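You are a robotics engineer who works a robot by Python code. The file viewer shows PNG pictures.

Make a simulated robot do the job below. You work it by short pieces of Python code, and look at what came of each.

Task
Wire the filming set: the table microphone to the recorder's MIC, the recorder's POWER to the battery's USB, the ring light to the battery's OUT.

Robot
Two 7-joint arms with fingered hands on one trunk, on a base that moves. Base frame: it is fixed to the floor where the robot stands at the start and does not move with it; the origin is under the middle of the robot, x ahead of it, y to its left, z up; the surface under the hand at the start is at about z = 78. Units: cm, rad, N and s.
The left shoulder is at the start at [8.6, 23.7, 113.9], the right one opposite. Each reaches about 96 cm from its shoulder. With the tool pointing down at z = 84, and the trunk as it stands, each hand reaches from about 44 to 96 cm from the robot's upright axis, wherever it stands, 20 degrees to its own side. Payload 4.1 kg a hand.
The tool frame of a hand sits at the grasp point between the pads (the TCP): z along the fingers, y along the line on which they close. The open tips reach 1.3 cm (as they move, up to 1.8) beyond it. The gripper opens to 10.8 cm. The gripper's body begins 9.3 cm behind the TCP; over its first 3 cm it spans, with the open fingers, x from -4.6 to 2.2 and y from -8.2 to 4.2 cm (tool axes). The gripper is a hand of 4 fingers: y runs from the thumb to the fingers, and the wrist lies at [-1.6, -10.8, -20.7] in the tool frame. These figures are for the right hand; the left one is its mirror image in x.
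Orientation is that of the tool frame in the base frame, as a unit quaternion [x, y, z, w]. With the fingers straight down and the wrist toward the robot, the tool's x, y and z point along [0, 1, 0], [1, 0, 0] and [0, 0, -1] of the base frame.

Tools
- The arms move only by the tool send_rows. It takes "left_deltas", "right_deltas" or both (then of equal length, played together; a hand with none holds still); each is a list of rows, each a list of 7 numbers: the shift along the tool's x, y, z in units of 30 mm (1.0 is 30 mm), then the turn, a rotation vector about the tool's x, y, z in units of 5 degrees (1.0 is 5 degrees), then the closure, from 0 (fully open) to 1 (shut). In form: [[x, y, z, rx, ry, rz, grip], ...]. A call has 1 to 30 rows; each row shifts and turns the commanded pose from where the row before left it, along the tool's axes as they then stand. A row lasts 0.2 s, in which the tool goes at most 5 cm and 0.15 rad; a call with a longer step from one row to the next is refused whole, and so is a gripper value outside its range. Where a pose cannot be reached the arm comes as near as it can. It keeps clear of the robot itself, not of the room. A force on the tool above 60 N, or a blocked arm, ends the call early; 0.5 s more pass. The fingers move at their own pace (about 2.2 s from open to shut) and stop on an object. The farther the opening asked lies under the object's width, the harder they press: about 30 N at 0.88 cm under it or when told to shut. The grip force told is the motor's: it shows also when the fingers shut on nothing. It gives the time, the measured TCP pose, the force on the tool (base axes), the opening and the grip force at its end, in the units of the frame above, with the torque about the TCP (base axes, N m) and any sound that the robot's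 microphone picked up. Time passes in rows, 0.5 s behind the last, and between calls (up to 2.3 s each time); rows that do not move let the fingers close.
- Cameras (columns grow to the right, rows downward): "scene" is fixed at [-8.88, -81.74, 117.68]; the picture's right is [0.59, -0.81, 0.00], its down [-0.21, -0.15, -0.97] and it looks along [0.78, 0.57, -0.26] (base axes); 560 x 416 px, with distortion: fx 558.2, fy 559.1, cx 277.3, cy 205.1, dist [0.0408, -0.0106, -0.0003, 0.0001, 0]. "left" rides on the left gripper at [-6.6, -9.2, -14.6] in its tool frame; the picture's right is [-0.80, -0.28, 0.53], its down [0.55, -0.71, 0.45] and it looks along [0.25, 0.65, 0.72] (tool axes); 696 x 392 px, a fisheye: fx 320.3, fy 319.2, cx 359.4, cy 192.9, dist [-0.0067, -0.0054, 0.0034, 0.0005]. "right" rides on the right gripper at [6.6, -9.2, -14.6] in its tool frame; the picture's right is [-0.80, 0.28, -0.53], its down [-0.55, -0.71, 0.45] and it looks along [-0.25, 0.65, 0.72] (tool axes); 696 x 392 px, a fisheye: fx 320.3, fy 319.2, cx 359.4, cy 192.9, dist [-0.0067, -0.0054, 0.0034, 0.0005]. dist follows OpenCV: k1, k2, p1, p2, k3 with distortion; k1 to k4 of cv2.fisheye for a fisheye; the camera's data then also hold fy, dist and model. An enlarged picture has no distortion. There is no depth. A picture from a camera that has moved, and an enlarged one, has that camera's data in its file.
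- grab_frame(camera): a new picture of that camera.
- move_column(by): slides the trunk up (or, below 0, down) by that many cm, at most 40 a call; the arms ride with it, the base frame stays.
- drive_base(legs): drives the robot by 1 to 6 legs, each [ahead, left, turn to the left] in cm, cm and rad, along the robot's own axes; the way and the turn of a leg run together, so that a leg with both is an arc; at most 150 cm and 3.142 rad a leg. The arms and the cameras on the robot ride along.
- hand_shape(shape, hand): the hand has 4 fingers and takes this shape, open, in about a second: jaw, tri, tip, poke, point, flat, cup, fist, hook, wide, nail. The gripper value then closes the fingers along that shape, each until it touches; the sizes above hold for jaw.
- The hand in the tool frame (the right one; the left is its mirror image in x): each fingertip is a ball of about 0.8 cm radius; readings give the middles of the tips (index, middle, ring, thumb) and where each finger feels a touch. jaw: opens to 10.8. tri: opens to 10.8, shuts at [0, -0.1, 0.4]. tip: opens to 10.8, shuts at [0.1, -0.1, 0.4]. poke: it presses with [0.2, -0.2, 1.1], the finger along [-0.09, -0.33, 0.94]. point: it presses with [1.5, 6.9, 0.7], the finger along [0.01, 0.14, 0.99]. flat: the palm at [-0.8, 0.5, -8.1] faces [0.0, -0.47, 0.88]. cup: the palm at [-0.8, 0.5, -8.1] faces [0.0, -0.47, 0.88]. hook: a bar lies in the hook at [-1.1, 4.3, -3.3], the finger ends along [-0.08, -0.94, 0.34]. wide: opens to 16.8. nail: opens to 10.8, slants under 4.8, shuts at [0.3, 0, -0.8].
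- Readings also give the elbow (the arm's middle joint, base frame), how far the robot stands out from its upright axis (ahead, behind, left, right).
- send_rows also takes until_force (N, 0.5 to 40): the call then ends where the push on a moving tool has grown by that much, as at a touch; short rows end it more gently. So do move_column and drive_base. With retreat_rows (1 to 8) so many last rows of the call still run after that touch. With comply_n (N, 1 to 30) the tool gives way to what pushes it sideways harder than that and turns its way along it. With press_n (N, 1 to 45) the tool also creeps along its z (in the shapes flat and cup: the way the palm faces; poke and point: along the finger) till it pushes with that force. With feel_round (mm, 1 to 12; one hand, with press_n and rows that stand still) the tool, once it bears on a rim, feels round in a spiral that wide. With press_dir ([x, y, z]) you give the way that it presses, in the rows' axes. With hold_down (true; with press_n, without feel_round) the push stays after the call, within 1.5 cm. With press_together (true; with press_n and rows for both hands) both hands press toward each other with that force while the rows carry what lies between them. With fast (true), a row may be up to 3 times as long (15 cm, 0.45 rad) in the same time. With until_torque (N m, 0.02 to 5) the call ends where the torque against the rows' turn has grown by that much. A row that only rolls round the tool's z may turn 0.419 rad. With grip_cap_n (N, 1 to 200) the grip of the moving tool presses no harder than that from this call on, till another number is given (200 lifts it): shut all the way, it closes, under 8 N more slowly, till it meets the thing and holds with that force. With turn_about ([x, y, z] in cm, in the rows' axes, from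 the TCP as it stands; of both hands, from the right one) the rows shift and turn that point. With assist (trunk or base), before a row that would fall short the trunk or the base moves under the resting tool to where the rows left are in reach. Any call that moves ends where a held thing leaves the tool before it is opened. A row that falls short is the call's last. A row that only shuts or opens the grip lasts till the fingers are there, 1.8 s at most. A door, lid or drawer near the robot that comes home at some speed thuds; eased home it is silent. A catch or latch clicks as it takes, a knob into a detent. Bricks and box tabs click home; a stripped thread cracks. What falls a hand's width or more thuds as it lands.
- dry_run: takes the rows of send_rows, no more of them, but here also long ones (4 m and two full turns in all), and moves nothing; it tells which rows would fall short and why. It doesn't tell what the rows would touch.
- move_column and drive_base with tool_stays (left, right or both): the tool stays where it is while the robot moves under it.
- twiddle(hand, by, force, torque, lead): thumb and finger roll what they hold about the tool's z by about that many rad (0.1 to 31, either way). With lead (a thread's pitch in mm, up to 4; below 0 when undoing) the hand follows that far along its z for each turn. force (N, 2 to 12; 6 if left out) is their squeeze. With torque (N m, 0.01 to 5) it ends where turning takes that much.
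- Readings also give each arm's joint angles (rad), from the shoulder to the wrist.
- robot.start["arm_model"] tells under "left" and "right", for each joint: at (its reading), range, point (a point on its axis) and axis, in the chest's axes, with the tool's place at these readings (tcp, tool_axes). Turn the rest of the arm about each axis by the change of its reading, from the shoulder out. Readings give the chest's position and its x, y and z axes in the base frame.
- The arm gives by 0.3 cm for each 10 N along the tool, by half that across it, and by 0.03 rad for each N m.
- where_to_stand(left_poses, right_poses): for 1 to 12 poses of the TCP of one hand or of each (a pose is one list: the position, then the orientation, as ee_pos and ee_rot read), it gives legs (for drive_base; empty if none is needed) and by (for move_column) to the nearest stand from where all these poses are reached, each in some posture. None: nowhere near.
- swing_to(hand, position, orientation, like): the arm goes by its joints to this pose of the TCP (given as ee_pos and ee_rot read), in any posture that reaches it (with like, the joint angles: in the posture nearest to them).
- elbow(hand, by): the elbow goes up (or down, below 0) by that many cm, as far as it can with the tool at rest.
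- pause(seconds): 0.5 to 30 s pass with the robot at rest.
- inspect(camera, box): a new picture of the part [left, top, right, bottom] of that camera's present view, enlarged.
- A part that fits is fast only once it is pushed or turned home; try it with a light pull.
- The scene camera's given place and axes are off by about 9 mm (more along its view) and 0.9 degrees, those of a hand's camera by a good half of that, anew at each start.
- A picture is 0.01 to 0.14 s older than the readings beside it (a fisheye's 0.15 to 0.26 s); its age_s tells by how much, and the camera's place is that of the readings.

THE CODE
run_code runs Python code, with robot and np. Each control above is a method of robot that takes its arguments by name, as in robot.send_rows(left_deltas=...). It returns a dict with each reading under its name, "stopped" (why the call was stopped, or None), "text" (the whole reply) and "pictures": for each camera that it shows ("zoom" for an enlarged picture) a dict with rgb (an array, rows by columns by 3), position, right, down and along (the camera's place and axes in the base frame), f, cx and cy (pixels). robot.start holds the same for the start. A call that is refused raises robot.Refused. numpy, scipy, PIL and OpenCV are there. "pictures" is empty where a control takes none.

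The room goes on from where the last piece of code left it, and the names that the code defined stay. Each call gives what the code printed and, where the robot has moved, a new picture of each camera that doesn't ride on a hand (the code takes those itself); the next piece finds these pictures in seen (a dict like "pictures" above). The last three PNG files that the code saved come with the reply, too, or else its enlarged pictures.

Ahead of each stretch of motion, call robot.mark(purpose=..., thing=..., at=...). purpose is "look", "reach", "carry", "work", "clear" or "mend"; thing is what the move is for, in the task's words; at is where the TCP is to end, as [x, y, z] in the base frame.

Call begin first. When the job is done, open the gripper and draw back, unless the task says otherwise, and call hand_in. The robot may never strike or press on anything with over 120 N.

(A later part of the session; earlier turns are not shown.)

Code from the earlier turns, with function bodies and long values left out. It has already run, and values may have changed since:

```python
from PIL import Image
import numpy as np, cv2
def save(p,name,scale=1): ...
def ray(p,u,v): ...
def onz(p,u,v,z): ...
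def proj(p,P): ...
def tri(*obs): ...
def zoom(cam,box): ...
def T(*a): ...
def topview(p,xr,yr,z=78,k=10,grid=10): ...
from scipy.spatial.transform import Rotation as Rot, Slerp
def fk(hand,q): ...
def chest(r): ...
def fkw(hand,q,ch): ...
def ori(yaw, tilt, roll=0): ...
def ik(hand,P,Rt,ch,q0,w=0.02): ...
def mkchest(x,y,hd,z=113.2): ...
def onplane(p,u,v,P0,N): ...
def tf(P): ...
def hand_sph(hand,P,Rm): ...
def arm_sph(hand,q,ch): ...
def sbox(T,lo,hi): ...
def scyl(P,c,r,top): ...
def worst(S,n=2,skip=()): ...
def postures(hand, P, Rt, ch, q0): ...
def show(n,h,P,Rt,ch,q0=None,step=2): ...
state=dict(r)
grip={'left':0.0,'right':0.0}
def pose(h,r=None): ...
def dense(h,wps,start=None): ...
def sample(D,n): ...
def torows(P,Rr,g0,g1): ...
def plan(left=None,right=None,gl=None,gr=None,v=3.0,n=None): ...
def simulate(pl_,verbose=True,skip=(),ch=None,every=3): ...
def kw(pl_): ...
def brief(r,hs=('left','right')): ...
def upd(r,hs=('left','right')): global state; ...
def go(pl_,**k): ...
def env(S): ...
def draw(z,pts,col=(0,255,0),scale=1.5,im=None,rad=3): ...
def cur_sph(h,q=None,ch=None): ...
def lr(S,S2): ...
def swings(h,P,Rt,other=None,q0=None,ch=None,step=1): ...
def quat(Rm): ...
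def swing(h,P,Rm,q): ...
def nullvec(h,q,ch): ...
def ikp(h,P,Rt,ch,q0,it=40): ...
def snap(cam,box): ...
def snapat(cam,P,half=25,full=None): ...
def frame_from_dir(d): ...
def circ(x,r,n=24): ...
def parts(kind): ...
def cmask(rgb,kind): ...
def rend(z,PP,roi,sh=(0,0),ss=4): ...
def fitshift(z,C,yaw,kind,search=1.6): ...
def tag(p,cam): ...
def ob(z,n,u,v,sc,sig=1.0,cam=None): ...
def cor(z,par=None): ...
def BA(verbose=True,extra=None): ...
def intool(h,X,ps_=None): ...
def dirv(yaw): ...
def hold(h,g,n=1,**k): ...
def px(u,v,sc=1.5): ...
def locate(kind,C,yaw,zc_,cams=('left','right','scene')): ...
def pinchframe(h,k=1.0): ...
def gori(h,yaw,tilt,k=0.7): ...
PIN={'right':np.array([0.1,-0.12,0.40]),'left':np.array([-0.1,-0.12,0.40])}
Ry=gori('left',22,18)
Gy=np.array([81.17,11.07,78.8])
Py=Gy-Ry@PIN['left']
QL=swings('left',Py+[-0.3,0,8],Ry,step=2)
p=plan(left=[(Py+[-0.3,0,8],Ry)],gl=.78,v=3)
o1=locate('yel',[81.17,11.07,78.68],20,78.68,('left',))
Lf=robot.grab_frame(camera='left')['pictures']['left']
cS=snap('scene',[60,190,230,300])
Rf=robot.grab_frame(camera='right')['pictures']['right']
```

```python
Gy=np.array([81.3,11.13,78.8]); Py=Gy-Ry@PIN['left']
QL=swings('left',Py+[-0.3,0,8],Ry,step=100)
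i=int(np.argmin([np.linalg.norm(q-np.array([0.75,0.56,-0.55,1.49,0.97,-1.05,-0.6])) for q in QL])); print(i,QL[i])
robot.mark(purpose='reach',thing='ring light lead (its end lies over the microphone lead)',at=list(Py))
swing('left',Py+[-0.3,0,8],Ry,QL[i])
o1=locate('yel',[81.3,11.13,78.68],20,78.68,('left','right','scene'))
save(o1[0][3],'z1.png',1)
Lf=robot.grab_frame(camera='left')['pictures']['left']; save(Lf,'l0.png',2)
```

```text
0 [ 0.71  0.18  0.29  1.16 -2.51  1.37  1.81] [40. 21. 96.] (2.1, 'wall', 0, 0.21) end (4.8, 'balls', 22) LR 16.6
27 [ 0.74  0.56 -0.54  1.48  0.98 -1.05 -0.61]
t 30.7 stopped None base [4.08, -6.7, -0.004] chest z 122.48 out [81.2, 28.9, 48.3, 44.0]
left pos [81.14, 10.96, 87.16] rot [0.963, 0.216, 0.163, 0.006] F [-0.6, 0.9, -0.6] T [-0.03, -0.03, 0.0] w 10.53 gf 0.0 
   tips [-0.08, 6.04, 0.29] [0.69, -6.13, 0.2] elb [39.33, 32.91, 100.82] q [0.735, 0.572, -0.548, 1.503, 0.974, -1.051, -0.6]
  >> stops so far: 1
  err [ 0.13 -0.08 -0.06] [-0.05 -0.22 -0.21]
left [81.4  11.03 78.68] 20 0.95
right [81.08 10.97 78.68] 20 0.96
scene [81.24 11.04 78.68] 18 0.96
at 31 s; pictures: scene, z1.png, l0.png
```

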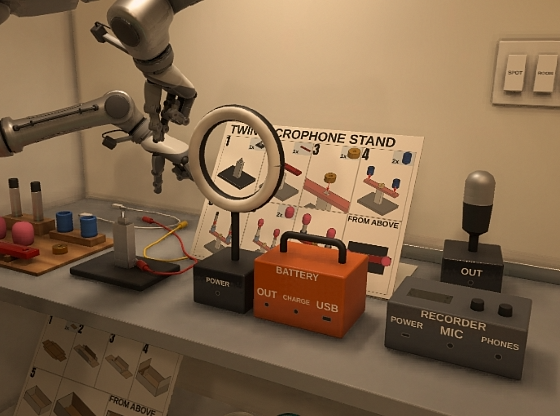

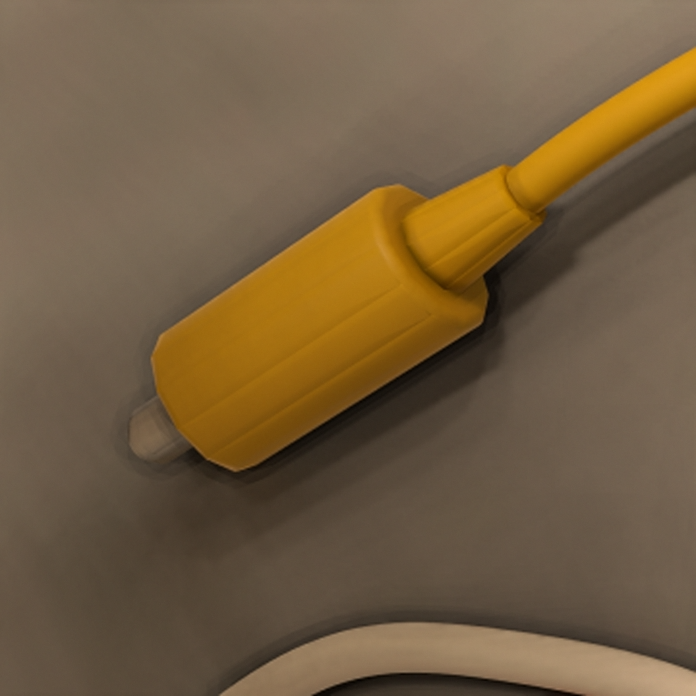

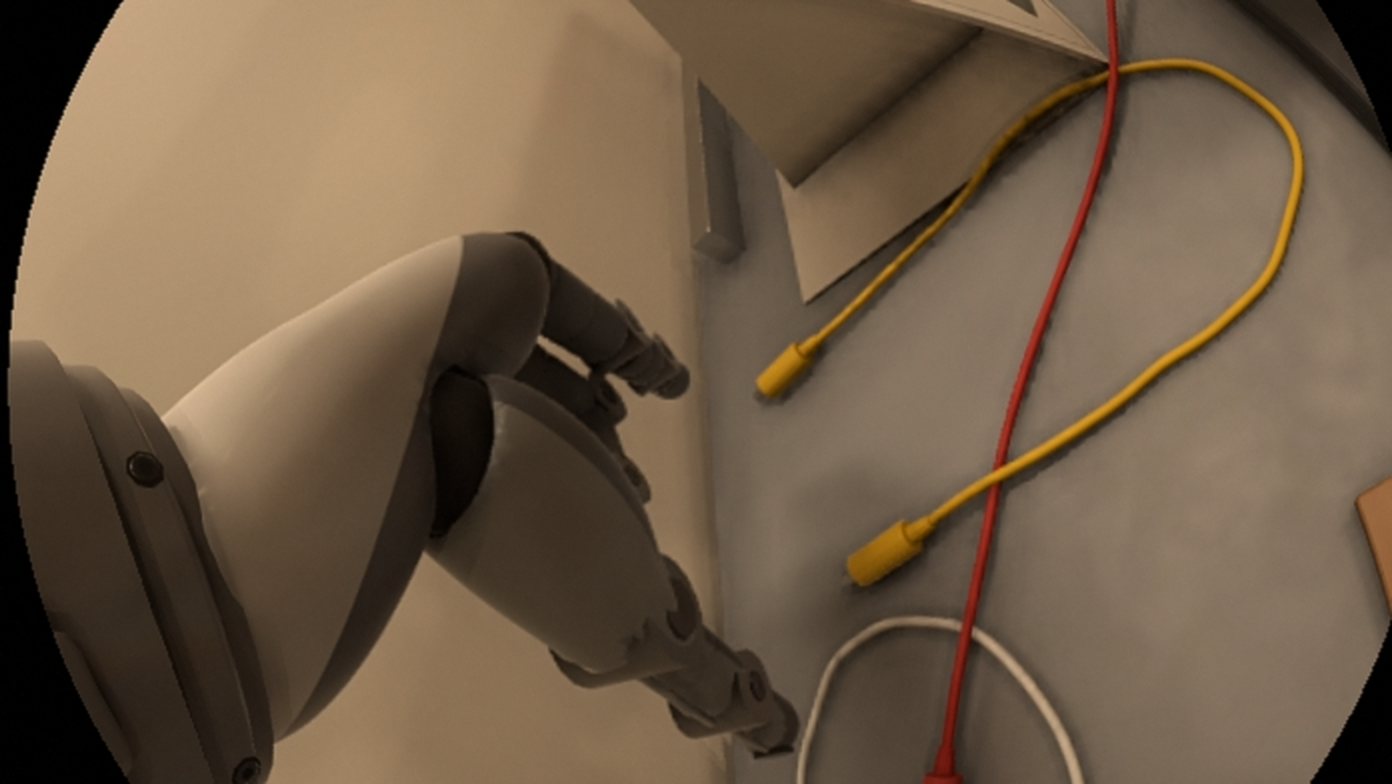

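```python
Ry=gori('left',20,18); Gy=np.array([81.3,11.0,78.6])-0.2*dirv(20)-0.08*dirv(110); Py=Gy-Ry@PIN['left']
p=plan(left=[(Py+[0,0,3],Ry),(Py,Ry)],gl=.79,n=12)
go(p,until_force=3)
def tipsw(h):
    P,Rm=pose(h); return np.array(state[h+'_fingertips'])@Rm.T+P
print(tipsw('left'))
cL=snap('left',[290,190,450,370]); Image.fromarray(draw(cor(cL),tipsw('left'))).save('z2.png')
```

```text
t 34.8 stopped stopped in row 12 (left hand): the force on the tool changed by as much as was asked; the commanded pose now lies on the row's line, as far along as the tool got base [4.08, -6.7, -0.004] chest z 122.48 out [81.1, 28.9, 46.7, 44.0]
left pos [81.03, 10.97, 79.49] rot [0.965, 0.205, 0.16, 0.007] F [0.4, -0.3, 0.0] T [0.0, 0.02, 0.01] w 2.44 gf 0.1 
   tips [-0.02, 1.76, 0.39] [0.08, -1.98, 0.3] elb [38.91, 31.3, 98.95] q [0.696, 0.517, -0.588, 1.354, 1.0, -0.927, -0.74]
  >> left joints allow a turn about the tool's z of: [1.047, -1.92]
  >> stops so far: 1
  >> stopped in row 12 (left hand): the force on the tool changed by as much as was asked; the commanded pose now lies on the row's line, as far along as the tool got
  err left [-0.12  0.2   0.47] [-0.03  0.12  0.5 ]
[[81.83  9.37 79.25]
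 [80.   11.45 84.62]
 [81.21 12.38 85.87]
 [80.41 12.83 79.07]]
at 35 s; pictures: scene, z2.png
```

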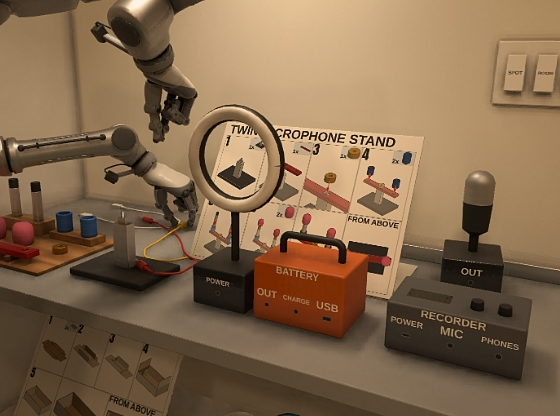

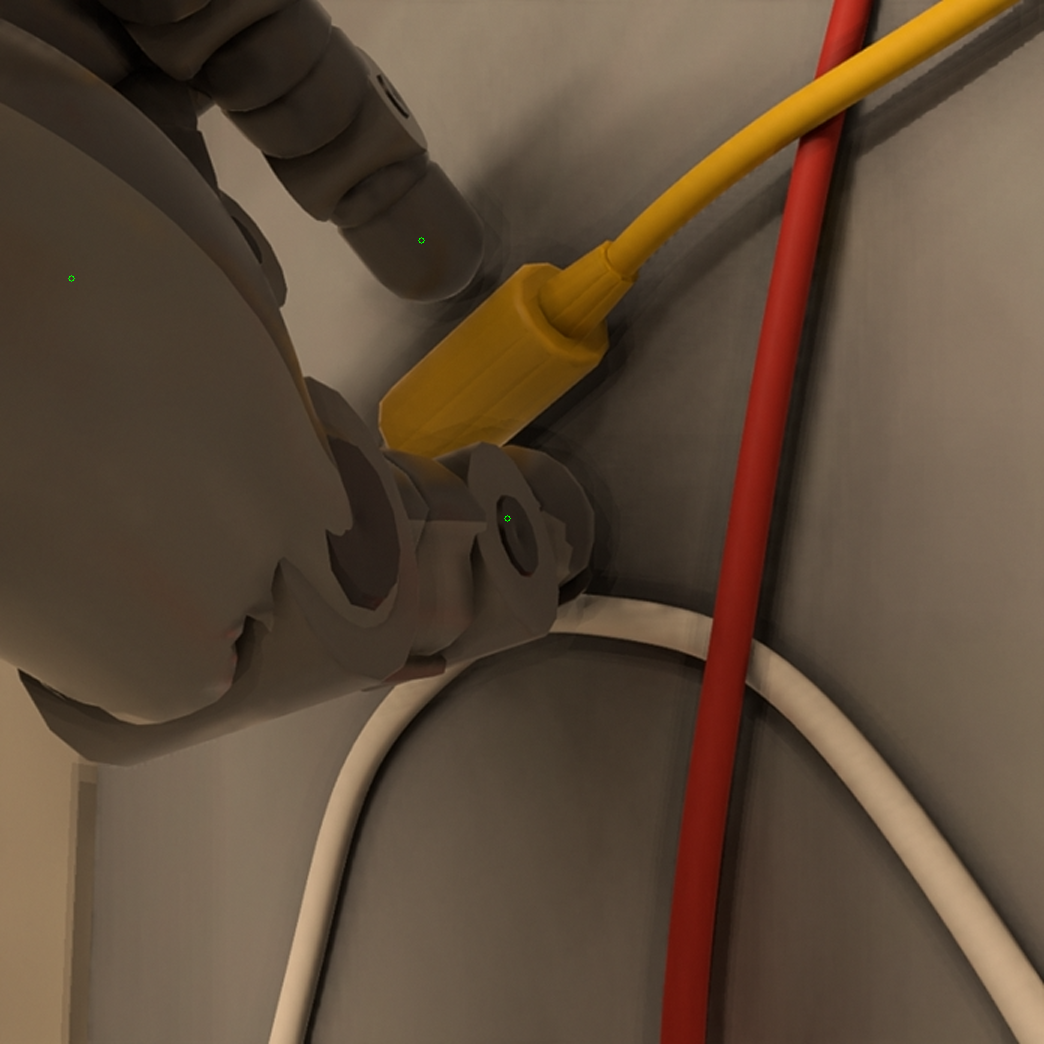

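```python
P,Rm=pose('left'); dn=[float(x) for x in Rm.T@[0,0,-1.]]
w=Rm.T@(dirv(20)*4/5)   # roll: index (right side) down
r=robot.send_rows(left_deltas=[[0,0.02,0,*map(float,w/2),.82],[0,0.02,0,*map(float,w/2),.82],[0,0,0,0,0,0,.82],[0,0,0,0,0,0,1.]],press_n=4,press_dir=dn,grip_cap_n=5); grip['left']=1; upd(r,('left',))
print(tipsw('left'))
cL=snap('left',[290,190,450,370]); Image.fromarray(draw(cor(cL),tipsw('left'))).save('z2.png')
```

```text
t 36.3 stopped None base [4.08, -6.7, -0.004] chest z 122.4 out [80.8, 28.9, 46.1, 44.0]
left pos [80.92, 10.99, 79.27] rot [0.967, 0.198, 0.156, -0.028] F [-0.8, 1.1, 3.8] T [0.06, 0.05, -0.02] w 1.72 gf 5.0 
   tips [-0.06, 1.16, 0.39] [0.0, -1.57, 0.21] elb [39.73, 30.71, 99.76] q [0.724, 0.51, -0.623, 1.337, 0.956, -0.969, -0.714]
  >> left_mean force: [-0.13, 0.79, 3.28]
  >> left_touch: [[-0.2, 0.51, 0.56], -, -, [-0.33, -1.56, 0.98]]
  >> right_mean force: [-0.23, 0.29, 0.02]
  >> left joints allow a turn about the tool's z of: [1.047, -2.967]
  >> stops so far: 1
[[81.44  9.95 78.89]
 [79.88 11.   85.19]
 [81.02 11.83 86.56]
 [80.37 12.46 79.06]]
at 36 s; pictures: scene, z2.png
```

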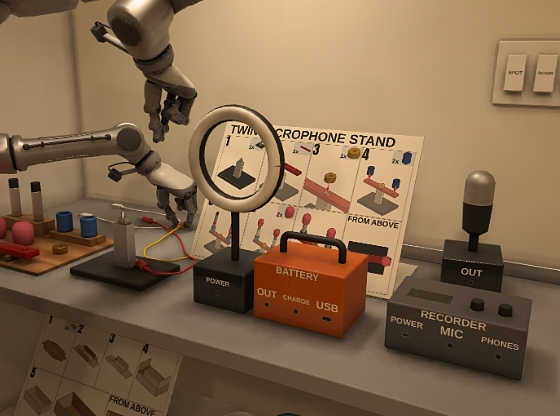

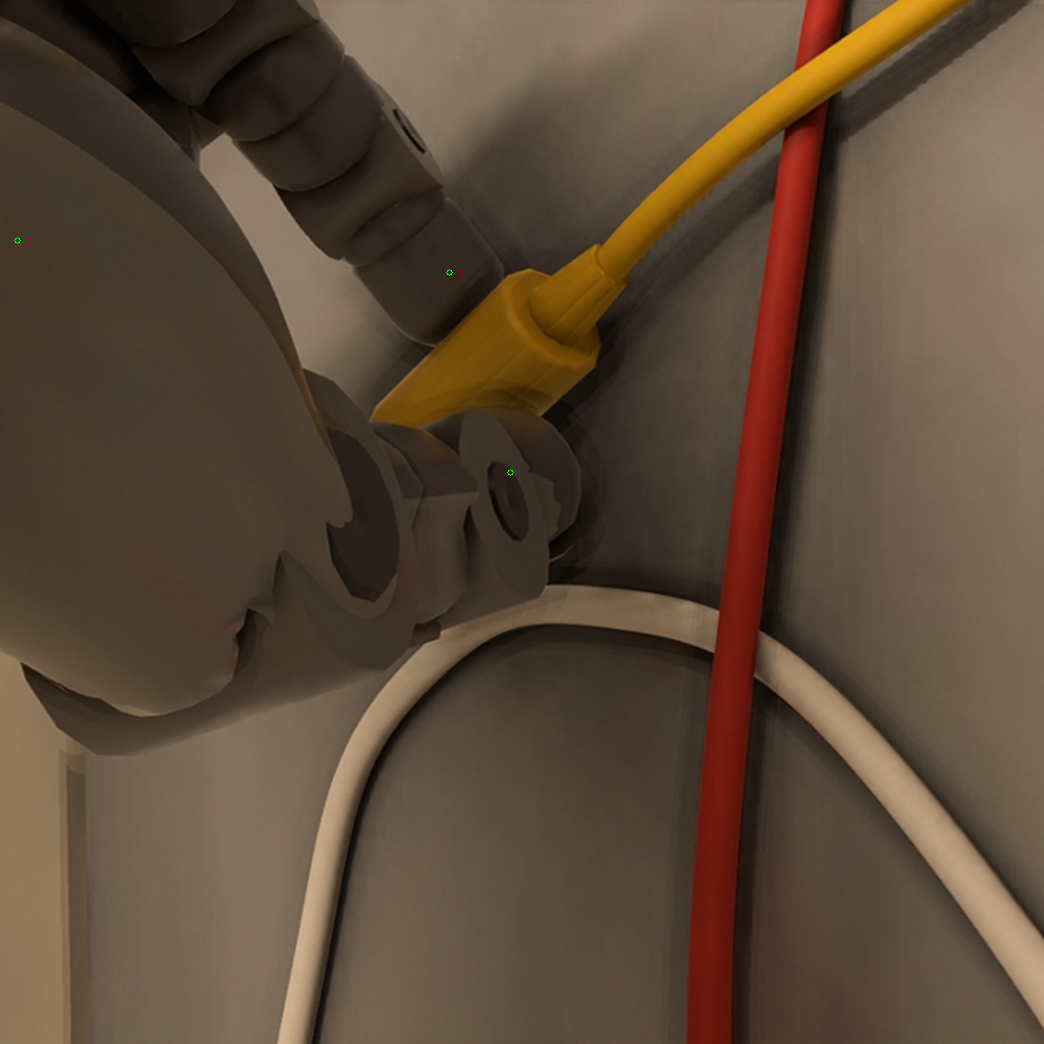

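```python
P,Rm=pose('left'); Rz=Rot.from_euler('z',50,degrees=True).as_matrix(); Pd=np.array([69.8,17.0,79.5])
p=plan(left=[(P+[0,0,1.5],Rm),([76,14.3,82],Rot.from_euler('z',22,degrees=True).as_matrix()@Rm),(Pd+[0.3,-0.2,1.4],Rz@Rm),(Pd,Rz@Rm)],v=2.2)
simulate(p,every=3)
robot.mark(purpose='carry',thing='ring light lead, laid clear of the microphone lead',at=list(Pd))
go(p)
cL=snap('left',[290,190,450,370]); Image.fromarray(draw(cor(cL),tipsw('left'))).save('z2.png')
Rf=robot.grab_frame(camera='right')['pictures']['right']; save(Rf,'r0.png',2)
```

```text
0  l [81. 11. 79.] e0.0 elb[40. 30. 99.] [(1.5, 'table', 0), (5.5, 'tube1', 24)] LR 18.1
3  l [79. 12. 82.] e0.0 elb[38. 32. 99.] [(3.9, 'table', 0), (6.2, 'tube1', 24)] LR 17.0
6  l [77. 14. 82.] e0.0 elb[35. 32. 96.] [(4.2, 'table', 0), (6.2, 'balls', 22)] LR 15.8
9  l [74. 15. 82.] e0.0 elb[32. 31. 93.] [(4.2, 'table', 0), (5.7, 'balls', 23)] LR 14.4
12  l [71. 16. 82.] e0.0 elb[30. 29. 91.] [(3.8, 'table', 0), (4.3, 'cup1', 10)] LR 13.1
15  l [70. 17. 80.] e0.0 elb[28. 29. 90.] [(1.8, 'table', 0), (2.3, 'cup1', 11)] LR 13.8
q end {'left': array([ 0.37,  0.39, -0.49,  1.75,  0.05, -1.32,  0.25])}
t 39.9 stopped None base [4.08, -6.7, -0.004] chest z 122.4 out [69.9, 28.9, 44.5, 44.0]
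left pos [69.85, 16.8, 79.42] rot [0.794, 0.587, 0.127, -0.092] F [0.7, -0.1, 1.6] T [0.0, -0.03, -0.01] w 1.17 gf 3.0 
   tips [-0.16, 1.07, 0.35] [-0.05, -1.53, 0.36] elb [28.49, 29.58, 90.3] q [0.374, 0.408, -0.511, 1.765, 0.066, -1.326, 0.274]
  >> left_touch: [[-0.23, 0.44, 0.52], -, -, [-0.08, -0.77, 0.51]]
  >> left joints allow a turn about the tool's z of: [3.84, -2.967]
  >> stops so far: 1
  err left [ 0.05 -0.2  -0.08] [-0.11  0.31 -0.15]
at 40 s; pictures: scene, z2.png, r0.png
```

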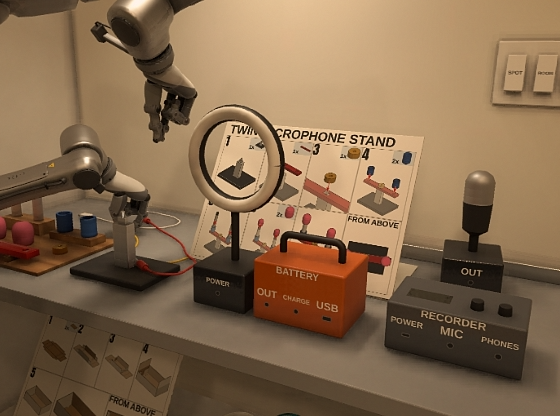

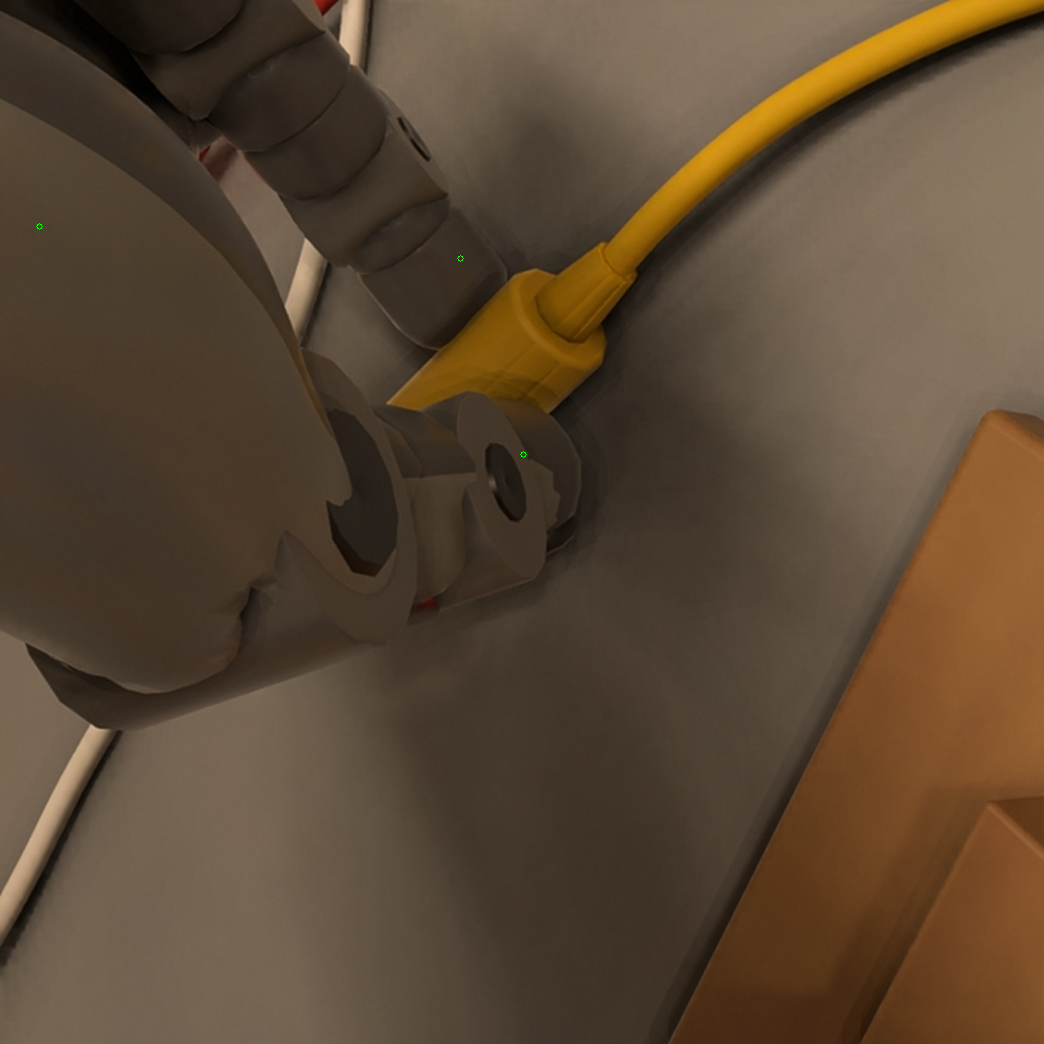

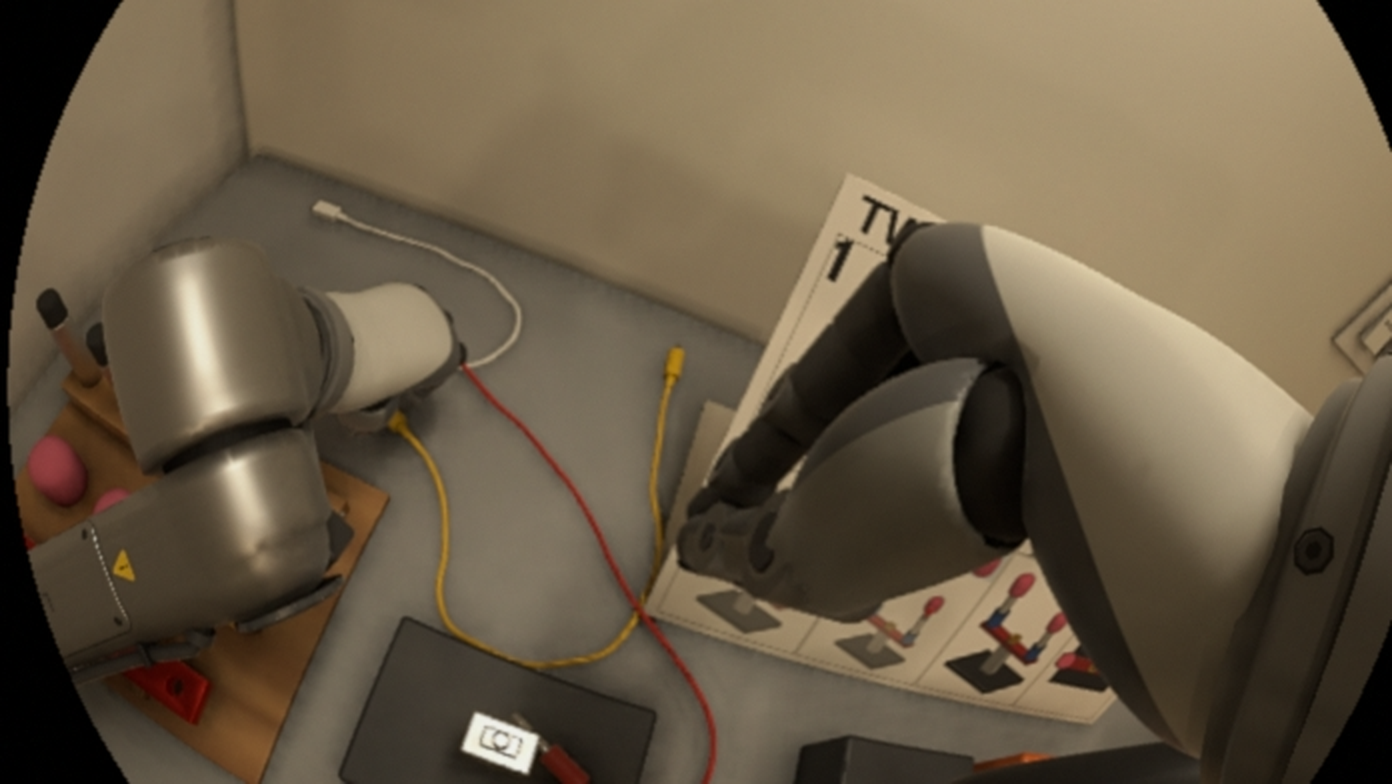

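```python
chN=chest(state)
def chrel(x,y,hd,z): 
    Rz=Rot.from_euler('z',hd,degrees=True).as_matrix(); return np.array([x,y,z])+Rz@[0.45,0,0],Rz
for qp in ([0.45,0.3,0.0,2.3,0,-1.2,0],[0.3,0.3,-0.1,2.3,0,-1.5,0],[0.6,0.3,-0.1,2.3,0,-1.5,0],[0.3,0.3,-0.2,2.2,0.,-1.2,0.2]):
    qp=np.array(qp); p_,R_,pts,_=fkw('left',qp,chN); print(qp,'tcp',p_,'z',R_[:,2],'elb',pts[3],'wr',pts[5])
    for S in [(4.08,-6.7,0,122.4),(7,-3,15,122),(5,-20,9,122),(3,-45,9,122),(3,-45,9,112)]:
        print('    ',S,worst(cur_sph('left',qp,chrel(*S)),2))
for S in [(7,-5,12,122),(7,-3,15,122),(7,-2,18,120),(8,-4,18,118)]:
    ch=chrel(*S); print('###',S)
    for n,P,Rt in [('redF',[79.2,20.7,78.4],ori(84,8)),('A',[72.2,35.8,78.2],ori(97.7,8)),('y1',[69.8,17,78.4],ori(70,8))]:
        q,e=ik('right',np.array(P),Rt,ch,np.array([1.5,0,-1.7,0.8,-2,0.7,-1.8]),w=.2); print(n,round(e,1),q,fkw('right',q,ch)[2][3].round(0),worst(arm_sph('right',q,ch)),worst(hand_sph('right',np.array(P),Rt),2,('table',)))
```

```text
[ 0.45  0.3   0.    2.3   0.   -1.2   0.  ] tcp [ 69.92  24.05 116.35] z [ 0.79  0.18 -0.59] elb [31.45 26.8  91.  ] wr [ 46.96  24.36 120.92]
     (4.08, -6.7, 0, 122.4) [(5.7, 'table', 22), (6.5, 'balls', 22)]
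     (7, -3, 15, 122) [(1.7, 'lwall', 22), (6.9, 'table', 22)]
     (5, -20, 9, 122) [(7.3, 'table', 22), (10.6, 'board', 22)]
     (3, -45, 9, 122) [(9.8, 'ring', 16), (11.1, 'table', 22)]
     (3, -45, 9, 112) [(6.0, 'ring', 16), (6.3, 'table', 22)]
[ 0.3  0.3 -0.1  2.3  0.  -1.5  0. ] tcp [ 64.76  24.22 100.92] z [ 0.44  0.25 -0.86] elb [25.97 27.29 88.36] wr [ 46.17  23.01 115.1 ]
     (4.08, -6.7, 0, 122.4) [(5.0, 'table', 22), (8.6, 'board', 22)]
     (7, -3, 15, 122) [(1.8, 'lwall', 22), (8.3, 'table', 22)]
     (5, -20, 9, 122) [(9.0, 'table', 22), (13.7, 'board', 22)]
     (3, -45, 9, 122) [(6.7, 'ring', 2), (8.6, 'post', 9)]
     (3, -45, 9, 112) [(0.2, 'post', 9), (5.4, 'ring', 2)]
[ 0.6  0.3 -0.1  2.3  0.  -1.5  0. ] tcp [ 69.69  19.2  117.16] z [ 0.68  0.2  -0.7 ] elb [36.44 25.48 94.19] wr [ 47.82  19.8  125.5 ]
     (4.08, -6.7, 0, 122.4) [(4.7, 'balls', 22), (8.3, 'board', 22)]
     (7, -3, 15, 122) [(2.5, 'lwall', 22), (7.9, 'balls', 22)]
     (5, -20, 9, 122) [(8.7, 'table', 22), (9.0, 'balls', 22)]
     (3, -45, 9, 122) [(10.3, 'ring', 16), (10.6, 'table', 22)]
     (3, -45, 9, 112) [(2.9, 'table', 22), (5.1, 'ring', 10)]
[ 0.3  0.3 -0.2  2.2  0.  -1.2  0.2] tcp [ 69.4   17.65 101.17] z [ 0.58  0.05 -0.81] elb [25.92 27.   88.26] wr [ 48.89  20.35 112.13]
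     (4.08, -6.7, 0, 122.4) [(5.0, 'table', 22), (8.6, 'board', 22)]
     (7, -3, 15, 122) [(2.1, 'lwall', 22), (8.2, 'table', 22)]
     (5, -20, 9, 122) [(9.0, 'table', 22), (13.7, 'board', 22)]
     (3, -45, 9, 122) [(2.8, 'ring', 11), (11.9, 'post', 9)]
     (3, -45, 9, 112) [(0.9, 'ring', 12), (6.2, 'post', 10)]
### (7, -5, 12, 122)
redF 0.0 [ 1.43  0.03 -1.74  0.56 -2.01  0.85 -1.63] [ 53.  -8. 115.] [(4.6, 'ring', 4), (11.7, 'post', 7)] [(6.0, 'wall', 1), (8.7, 'cup1', 15)]
A 1.8 [ 1.34 -0.35 -0.7   0.12 -2.85  0.74 -2.06] [ 45.   2. 112.] [(7.9, 'tube1', 8), (10.4, 'cup2', 8)] [(2.1, 'tube1', 15), (2.6, 'tube2', 16)]
y1 0.0 [ 1.52  0.13 -1.84  1.07 -2.11  1.16 -1.  ] [ 55. -10. 119.] [(5.5, 'ring', 4), (10.7, 'post', 8)] [(2.1, 'cup1', 11), (2.3, 'board', 9)]
### (7, -3, 15, 122)
redF 0.0 [ 1.44  0.18 -1.79  0.77 -2.05  0.87 -1.48] [ 56.  -8. 116.] [(5.1, 'ring', 4), (12.4, 'card', 7)] [(6.0, 'wall', 1), (8.7, 'cup1', 15)]
A 0.0 [ 1.4  -0.24 -1.62  0.19 -1.96  0.76 -1.97] [ 46.   4. 112.] [(6.7, 'tube1', 8), (10.4, 'cup2', 8)] [(2.1, 'tube1', 15), (2.6, 'tube2', 16)]
y1 0.0 [ 1.51  0.24 -1.85  1.2  -2.14  1.18 -0.92] [ 57.  -9. 120.] [(6.4, 'ring', 4), (11.0, 'post', 8)] [(2.1, 'cup1', 11), (2.3, 'board', 9)]
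### (7, -2, 18, 120)
redF 0.0 [ 1.48  0.32 -1.81  0.95 -2.07  0.91 -1.39] [ 59.  -9. 117.] [(5.3, 'ring', 4), (11.7, 'card', 7)] [(6.0, 'wall', 1), (8.7, 'cup1', 15)]
A 0.0 [ 1.46 -0.02 -1.72  0.57 -1.99  0.84 -1.7 ] [ 52.   2. 114.] [(7.3, 'tube1', 8), (10.7, 'cup2', 8)] [(2.1, 'tube1', 15), (2.6, 'tube2', 16)]
y1 0.0 [ 1.53  0.35 -1.86  1.33 -2.14  1.21 -0.87] [ 59.  -9. 120.] [(6.8, 'ring', 4), (11.1, 'post', 8)] [(2.1, 'cup1', 11), (2.3, 'board', 9)]
### (8, -4, 18, 118)
redF 0.0 [ 1.51  0.3  -1.8   0.95 -2.04  0.95 -1.39] [ 60.  -9. 116.] [(4.3, 'ring', 4), (11.2, 'card', 7)] [(6.0, 'wall', 1), (8.7, 'cup1', 15)]
A 0.0 [ 1.5  -0.06 -1.69  0.54 -1.97  0.87 -1.73] [ 52.   1. 112.] [(7.2, 'tube1', 8), (10.5, 'cup2', 8)] [(2.1, 'tube1', 15), (2.6, 'tube2', 16)]
y1 0.0 [ 1.58  0.32 -1.85  1.33 -2.09  1.23 -0.87] [ 60. -10. 119.] [(6.1, 'ring', 4), (11.0, 'post', 8)] [(2.1, 'cup1', 11), (2.3, 'board', 9)]
at 40 s; pictures: none, as the robot has not moved
```

```python
P,Rm=pose('left'); pL=plan(left=[(P+[0,0,3],Rm),(P+[0,0,11],Rm)],gl=.72,v=2); qs=simulate(pL,every=4)
SRA=cur_sph('right',np.array([1.46,-0.02,-1.72,0.57,-1.99,0.84,-1.7]),chrel(7,-2,18,120))
for qp in ([0.65,0.1,0,2.4,0,-0.9,0.2],[0.55,0.1,0.0,2.42,0,-0.6,0.2],[0.7,0.1,0.1,2.42,0,-1.0,0.2],[0.6,0.05,0.15,2.42,0,-0.8,0.2]):
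    qp=np.array(qp); p_,R_,pts,_=fkw('left',qp,chN); print(qp,'tcp',p_,'z',R_[:,2],'elb',pts[3],'wr',pts[5])
    for S in [(7,-2,18,120),(7,-5,12,122),(5,-20,9,122),(3,-45,9,122),(3,-45,9,112)]:
        print('    ',S,worst(cur_sph('left',qp,chrel(*S)),2))
    print('   LR at A',lr(cur_sph('left',qp,chrel(7,-2,18,120)),SRA),'path',min(worst(cur_sph('left',qs['left']+(qp-qs['left'])*t),1)[0] for t in np.linspace(0,1,12)),min(lr(cur_sph('left',qs['left']+(qp-qs['left'])*t),cur_sph('right')) for t in np.linspace(0,1,12)))
    print(robot.where_to_stand(left_poses=[[*map(float,p_),*quat(R_)]])['text'][:200])
```

```text
0  l [70. 17. 79.] e0.0 elb[29. 30. 90.] [(1.7, 'table', 0), (2.3, 'cup1', 11)] LR 13.7
4  l [70. 17. 85.] e0.0 elb[31. 30. 92.] [(4.8, 'cup1', 9), (6.4, 'table', 22)] LR 11.8
8  l [70. 17. 90.] e0.0 elb[33. 30. 93.] [(6.0, 'balls', 22), (7.7, 'table', 22)] LR 10.3
q end {'left': array([ 0.5 ,  0.44, -0.44,  1.92,  0.18, -1.6 ,  0.24])}
[ 0.65  0.1   0.    2.4   0.   -0.9   0.2 ] tcp [ 65.55  12.86 135.66] z [ 0.97 -0.23 -0.1 ] elb [37.53 17.94 93.89] wr [ 44.74  19.05 126.88]
     (7, -2, 18, 120) [(6.1, 'lwall', 15), (6.2, 'table', 22)]
     (7, -5, 12, 122) [(5.4, 'balls', 22), (8.0, 'board', 22)]
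     (5, -20, 9, 122) [(8.2, 'table', 22), (9.1, 'board', 22)]
     (3, -45, 9, 122) [(9.8, 'table', 22), (14.1, 'ringbase', 22)]
     (3, -45, 9, 112) [(1.8, 'table', 22), (10.0, 'standbase', 22)]
   LR at A 16.6 path (4.4, 'balls', 22) 4.5
legs: []
by: 0.0
[ 0.55  0.1   0.    2.42  0.   -0.6   0.2 ] tcp [ 62.38  14.04 137.16] z [ 0.96 -0.24  0.12] elb [34.44 18.69 91.5 ] wr [ 44.1   20.09 123.85]
     (7, -2, 18, 120) [(4.5, 'table', 22), (5.2, 'lwall', 15)]
     (7, -5, 12, 122) [(5.8, 'table', 22), (6.6, 'balls', 22)]
     (5, -20, 9, 122) [(6.5, 'table', 22), (8.9, 'board', 22)]
     (3, -45, 9, 122) [(9.4, 'table', 22), (15.7, 'standbase', 22)]
     (3, -45, 9, 112) [(3.5, 'table', 22), (11.6, 'ring', 16)]
   LR at A 17.1 path (5.2, 'balls', 22) 5.0
legs: []
by: 0.0
[ 0.7   0.1   0.1   2.42  0.   -1.    0.2 ] tcp [ 65.14  17.24 136.97] z [ 0.98 -0.16 -0.12] elb [39.01 17.85 95.22] wr [ 43.72  21.42 128.49]
     (7, -2, 18, 120) [(4.0, 'lwall', 15), (5.8, 'balls', 22)]
     (7, -5, 12, 122) [(5.4, 'balls', 22), (9.0, 'board', 22)]
     (5, -20, 9, 122) [(9.5, 'table', 22), (9.8, 'board', 22)]
     (3, -45, 9, 122) [(10.5, 'table', 22), (13.4, 'ringbase', 22)]
     (3, -45, 9, 112) [(1.7, 'table', 22), (9.0, 'standbase', 22)]
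   LR at A 16.2 path (4.4, 'balls', 22) 5.8
legs: []
by: 0.0
[ 0.6   0.05  0.15  2.42  0.   -0.8   0.2 ] tcp [ 64.33  20.23 135.5 ] z [ 0.99 -0.14 -0.01] elb [35.81 16.91 92.46] wr [ 43.73  23.01 124.74]
     (7, -2, 18, 120) [(2.4, 'lwall', 15), (5.0, 'table', 22)]
     (7, -5, 12, 122) [(5.9, 'balls', 22), (6.7, 'table', 22)]
     (5, -20, 9, 122) [(7.1, 'table', 22), (8.8, 'board', 22)]
     (3, -45, 9, 122) [(9.4, 'table', 22), (14.8, 'ringbase', 22)]
     (3, -45, 9, 112) [(2.6, 'table', 22), (11.5, 'standbase', 22)]
   LR at A 18.1 path (4.8, 'balls', 22) 6.5
legs: []
by: 0.0
at 40 s; pictures: scene
```

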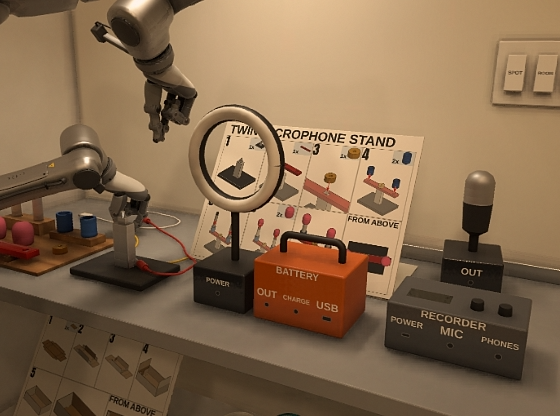

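```python
qpark=np.array([0.55,0.12,0.0,2.40,0,-0.3,0.2]); p_,R_,pts,_=fkw('left',qpark,chN); print(p_)
robot.mark(purpose='clear',thing='ring light lead',at=[float(x) for x in p_])
pL['left']['rows']=[[0,0,0,0,0,0,.72]]+pL['left']['rows']
go(pL,grip_cap_n=200)
cL=snap('left',[290,190,520,392]); save(cL,'z2.png',1.2)
swing('left',p_,R_,qpark)
Rf=robot.grab_frame(camera='right')['pictures']['right']; save(Rf,'r0.png',2)
```

```text
[ 58.42  14.03 141.69]
t 43.5 stopped None base [4.08, -6.7, -0.004] chest z 122.39 out [70.5, 28.9, 44.9, 44.0]
left pos [69.8, 16.88, 90.36] rot [0.794, 0.587, 0.127, -0.092] F [0.9, -1.2, 0.1] T [0.0, -0.01, 0.03] w 3.2 gf 0.1 
   tips [-0.01, 2.28, 0.4] [0.1, -2.39, 0.28] elb [32.51, 30.12, 92.9] q [0.496, 0.436, -0.438, 1.941, 0.173, -1.602, 0.243]
  >> left joints allow a turn about the tool's z of: [3.84, -1.047]
  >> stops so far: 1
  err left [-0.05  0.08 -0.06] [0. 0. 0.]
t 45.4 stopped stopped (left hand): the arm was blocked; the commanded pose is now the measured one base [4.08, -6.7, -0.004] chest z 122.27 out [71.7, 28.9, 56.4, 44.0]
left pos [73.32, 16.34, 126.56] rot [0.496, 0.622, 0.52, 0.31] F [-0.3, -0.4, -0.6] T [0.02, 0.03, 0.0] w 3.2 gf 0.0 
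   tips [-0.01, 2.28, 0.4] [0.07, -2.33, 0.34] elb [40.29, 42.74, 115.97] q [1.028, 0.995, -1.065, 2.114, -0.578, -1.545, 1.41]
  >> the left forearm leant on something, up to 56 N
  >> stops so far: 2
  >> stopped (left hand): the arm was blocked; the commanded pose is now the measured one
  err [ 14.9    2.31 -15.13] [ 3.75 38.93 36.06]
at 45 s; pictures: scene, z2.png, r0.png
```

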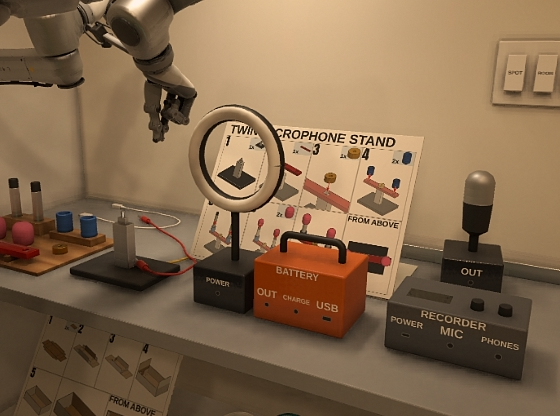

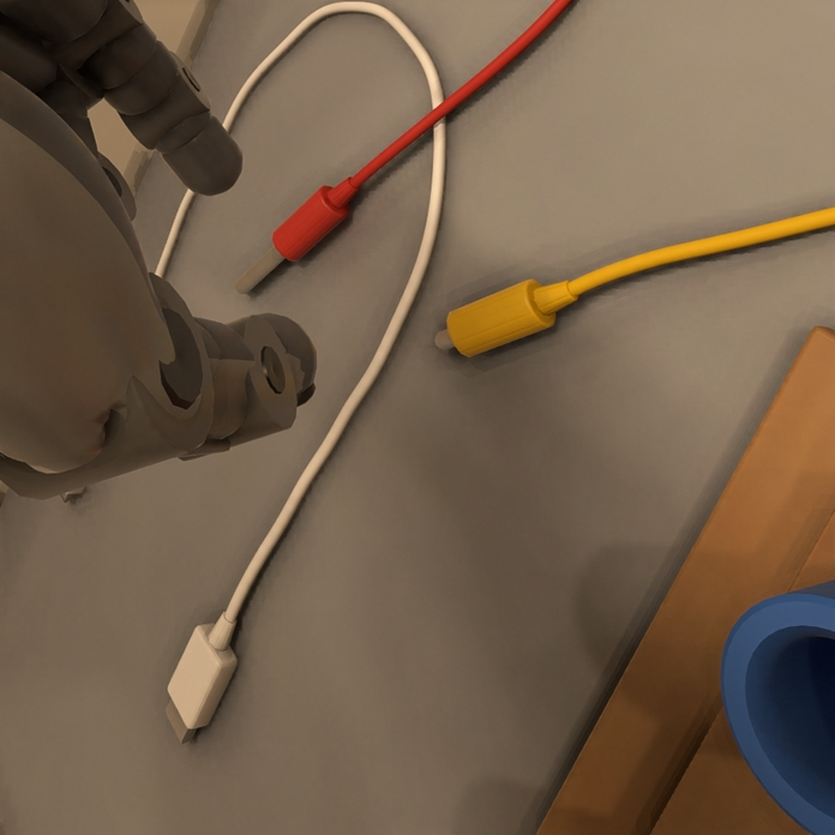

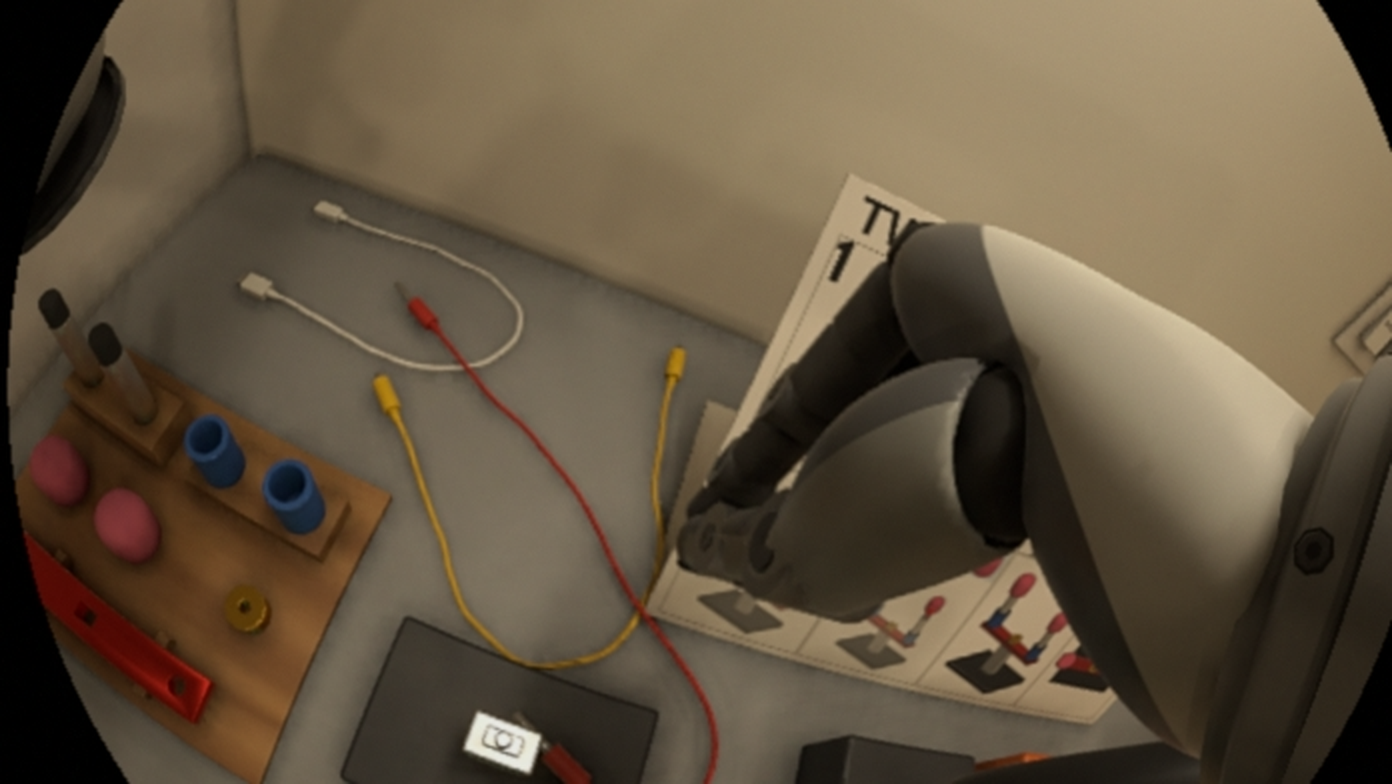

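```python
q0=np.array(state['left_joint angles']); p_,R_,_,_=fkw('left',q0,chest(state))
for q in postures('left',p_,R_,chest(state),q0):
    print(q,fkw('left',q,chest(state))[2][3].round(0),worst(cur_sph('left',q),2),[worst(cur_sph('left',q,chrel(*S)),1)[0][:2] for S in [(7,-5,12,122),(7,-2,18,120)]])
```

```text
[ 2.16  0.95 -2.56  2.21 -0.07 -1.83  2.44] [ 41.  32. 147.] [(8.6, 'lwall', 22), (17.3, 'wall', 0)] [(-1.0, 'lwall'), (-7.3, 'lwall')]
[ 2.09  1.   -2.46  2.2  -0.12 -1.82  2.34] [ 41.  34. 145.] [(6.5, 'lwall', 22), (17.3, 'wall', 0)] [(-3.1, 'lwall'), (-9.4, 'lwall')]
[ 1.95  1.07 -2.27  2.19 -0.21 -1.81  2.19] [ 41.  37. 141.] [(3.5, 'lwall', 22), (17.3, 'wall', 0)] [(-6.2, 'lwall'), (-12.5, 'lwall')]
[ 1.8   1.12 -2.07  2.18 -0.28 -1.79  2.05] [ 41.  40. 137.] [(1.2, 'lwall', 22), (17.3, 'wall', 0)] [(-8.5, 'lwall'), (-14.8, 'lwall')]
[ 1.64  1.14 -1.87  2.17 -0.35 -1.76  1.92] [ 41.  41. 133.] [(-0.4, 'lwall', 22), (17.3, 'wall', 0)] [(-10.2, 'lwall'), (-16.5, 'lwall')]
[ 1.48  1.14 -1.67  2.16 -0.41 -1.72  1.8 ] [ 41.  43. 129.] [(-1.6, 'lwall', 22), (17.3, 'wall', 0)] [(-11.3, 'lwall'), (-17.6, 'lwall')]
[ 1.32  1.12 -1.46  2.14 -0.46 -1.67  1.67] [ 41.  43. 125.] [(-2.2, 'lwall', 22), (17.3, 'wall', 0)] [(-11.9, 'lwall'), (-18.2, 'lwall')]
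[ 1.17  1.07 -1.26  2.13 -0.52 -1.61  1.54] [ 41.  43. 121.] [(-2.2, 'lwall', 22), (17.3, 'wall', 0)] [(-11.9, 'lwall'), (-18.2, 'lwall')]
[ 1.03  0.99 -1.06  2.11 -0.58 -1.54  1.41] [ 40.  42. 116.] [(-1.6, 'lwall', 22), (17.3, 'wall', 0)] [(-11.2, 'lwall'), (-17.4, 'lwall')]
[ 0.9   0.89 -0.88  2.1  -0.63 -1.46  1.27] [ 40.  41. 111.] [(-0.0, 'lwall', 22), (17.3, 'wall', 0)] [(-9.6, 'lwall'), (-15.8, 'lwall')]
[ 0.8   0.76 -0.72  2.08 -0.69 -1.37  1.12] [ 40.  38. 106.] [(2.6, 'lwall', 22), (13.5, 'balls', 22)] [(-6.9, 'lwall'), (-13.0, 'lwall')]
[ 0.72  0.62 -0.57  2.07 -0.73 -1.26  0.96] [ 39.  34. 101.] [(6.2, 'lwall', 22), (9.1, 'balls', 22)] [(-3.0, 'lwall'), (-9.2, 'lwall')]
[ 0.67  0.45 -0.43  2.06 -0.76 -1.15  0.8 ] [38. 29. 97.] [(5.9, 'balls', 22), (10.9, 'board', 22)] [(1.9, 'lwall'), (-4.3, 'lwall')]
[ 0.63  0.28 -0.31  2.06 -0.78 -1.03  0.63] [37. 24. 94.] [(4.4, 'balls', 22), (8.2, 'board', 22)] [(6.2, 'balls'), (1.4, 'lwall')]
[ 0.61  0.11 -0.19  2.06 -0.78 -0.92  0.45] [36. 18. 93.] [(4.8, 'balls', 22), (7.1, 'board', 22)] [(5.7, 'balls'), (5.3, 'table')]
[ 0.61 -0.06 -0.08  2.06 -0.75 -0.82  0.25] [35. 12. 92.] [(6.9, 'table', 22), (7.4, 'board', 22)] [(6.0, 'balls'), (5.0, 'table')]
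[ 0.63 -0.22  0.03  2.07 -0.69 -0.74  0.05] [35.  6. 93.] [(7.9, 'table', 22), (9.1, 'board', 22)] [(7.7, 'table'), (5.8, 'table')]
[ 0.67 -0.36  0.14  2.09 -0.61 -0.68 -0.16] [34.  1. 95.] [(9.8, 'table', 22), (10.1, 'post', 22)] [(9.4, 'table'), (7.5, 'table')]
at 45 s; pictures: none, as the robot has not moved
```

```python
robot.mark(purpose='mend',thing='left elbow clear of the side wall',at=state['left_ee_pos'])
upd(robot.elbow(hand='left',by=-21),('left',))
for S in [(7,-5,12,122),(7,-4,14,122),(7,-2,18,120),(3,-45,9,122)]: print(S,worst(cur_sph('left',None,chrel(*S)),2))
o=locate('red',[79.6,20.7,78.72],72,78.72,('right','scene'))
o=locate('yel',[70.2,17,78.68],55,78.68,('right','scene'))
```

```text
t 47.1 stopped None base [4.08, -6.7, -0.004] chest z 122.27 out [71.7, 28.9, 39.7, 44.0]
left pos [73.31, 16.33, 126.52] rot [0.497, 0.623, 0.52, 0.309] F [-0.5, 0.1, -0.1] T [0.0, -0.01, 0.03] w 3.2 gf 0.0 
   tips [-0.01, 2.28, 0.4] [0.07, -2.33, 0.34] elb [37.5, 25.87, 95.04] q [0.637, 0.326, -0.339, 2.061, -0.777, -1.066, 0.672]
  >> the left forearm leant on something, up to 13 N
  >> stops so far: 2
(7, -5, 12, 122) [(6.0, 'lwall', 22), (6.6, 'balls', 22)]
(7, -4, 14, 122) [(3.9, 'lwall', 22), (7.3, 'balls', 22)]
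(7, -2, 18, 120) [(-0.1, 'lwall', 22), (7.5, 'table', 22)]
(3, -45, 9, 122) [(7.3, 'ring', 17), (10.9, 'table', 22)]
right [78.54 21.25 78.72] 72 0.96
scene [78.44 20.96 78.72] 72 0.89
right [70.61 18.56 78.68] 59 0.95
at 47 s; pictures: scene, 133_zoom.png, 135_zoom.png, 137_zoom.png
```

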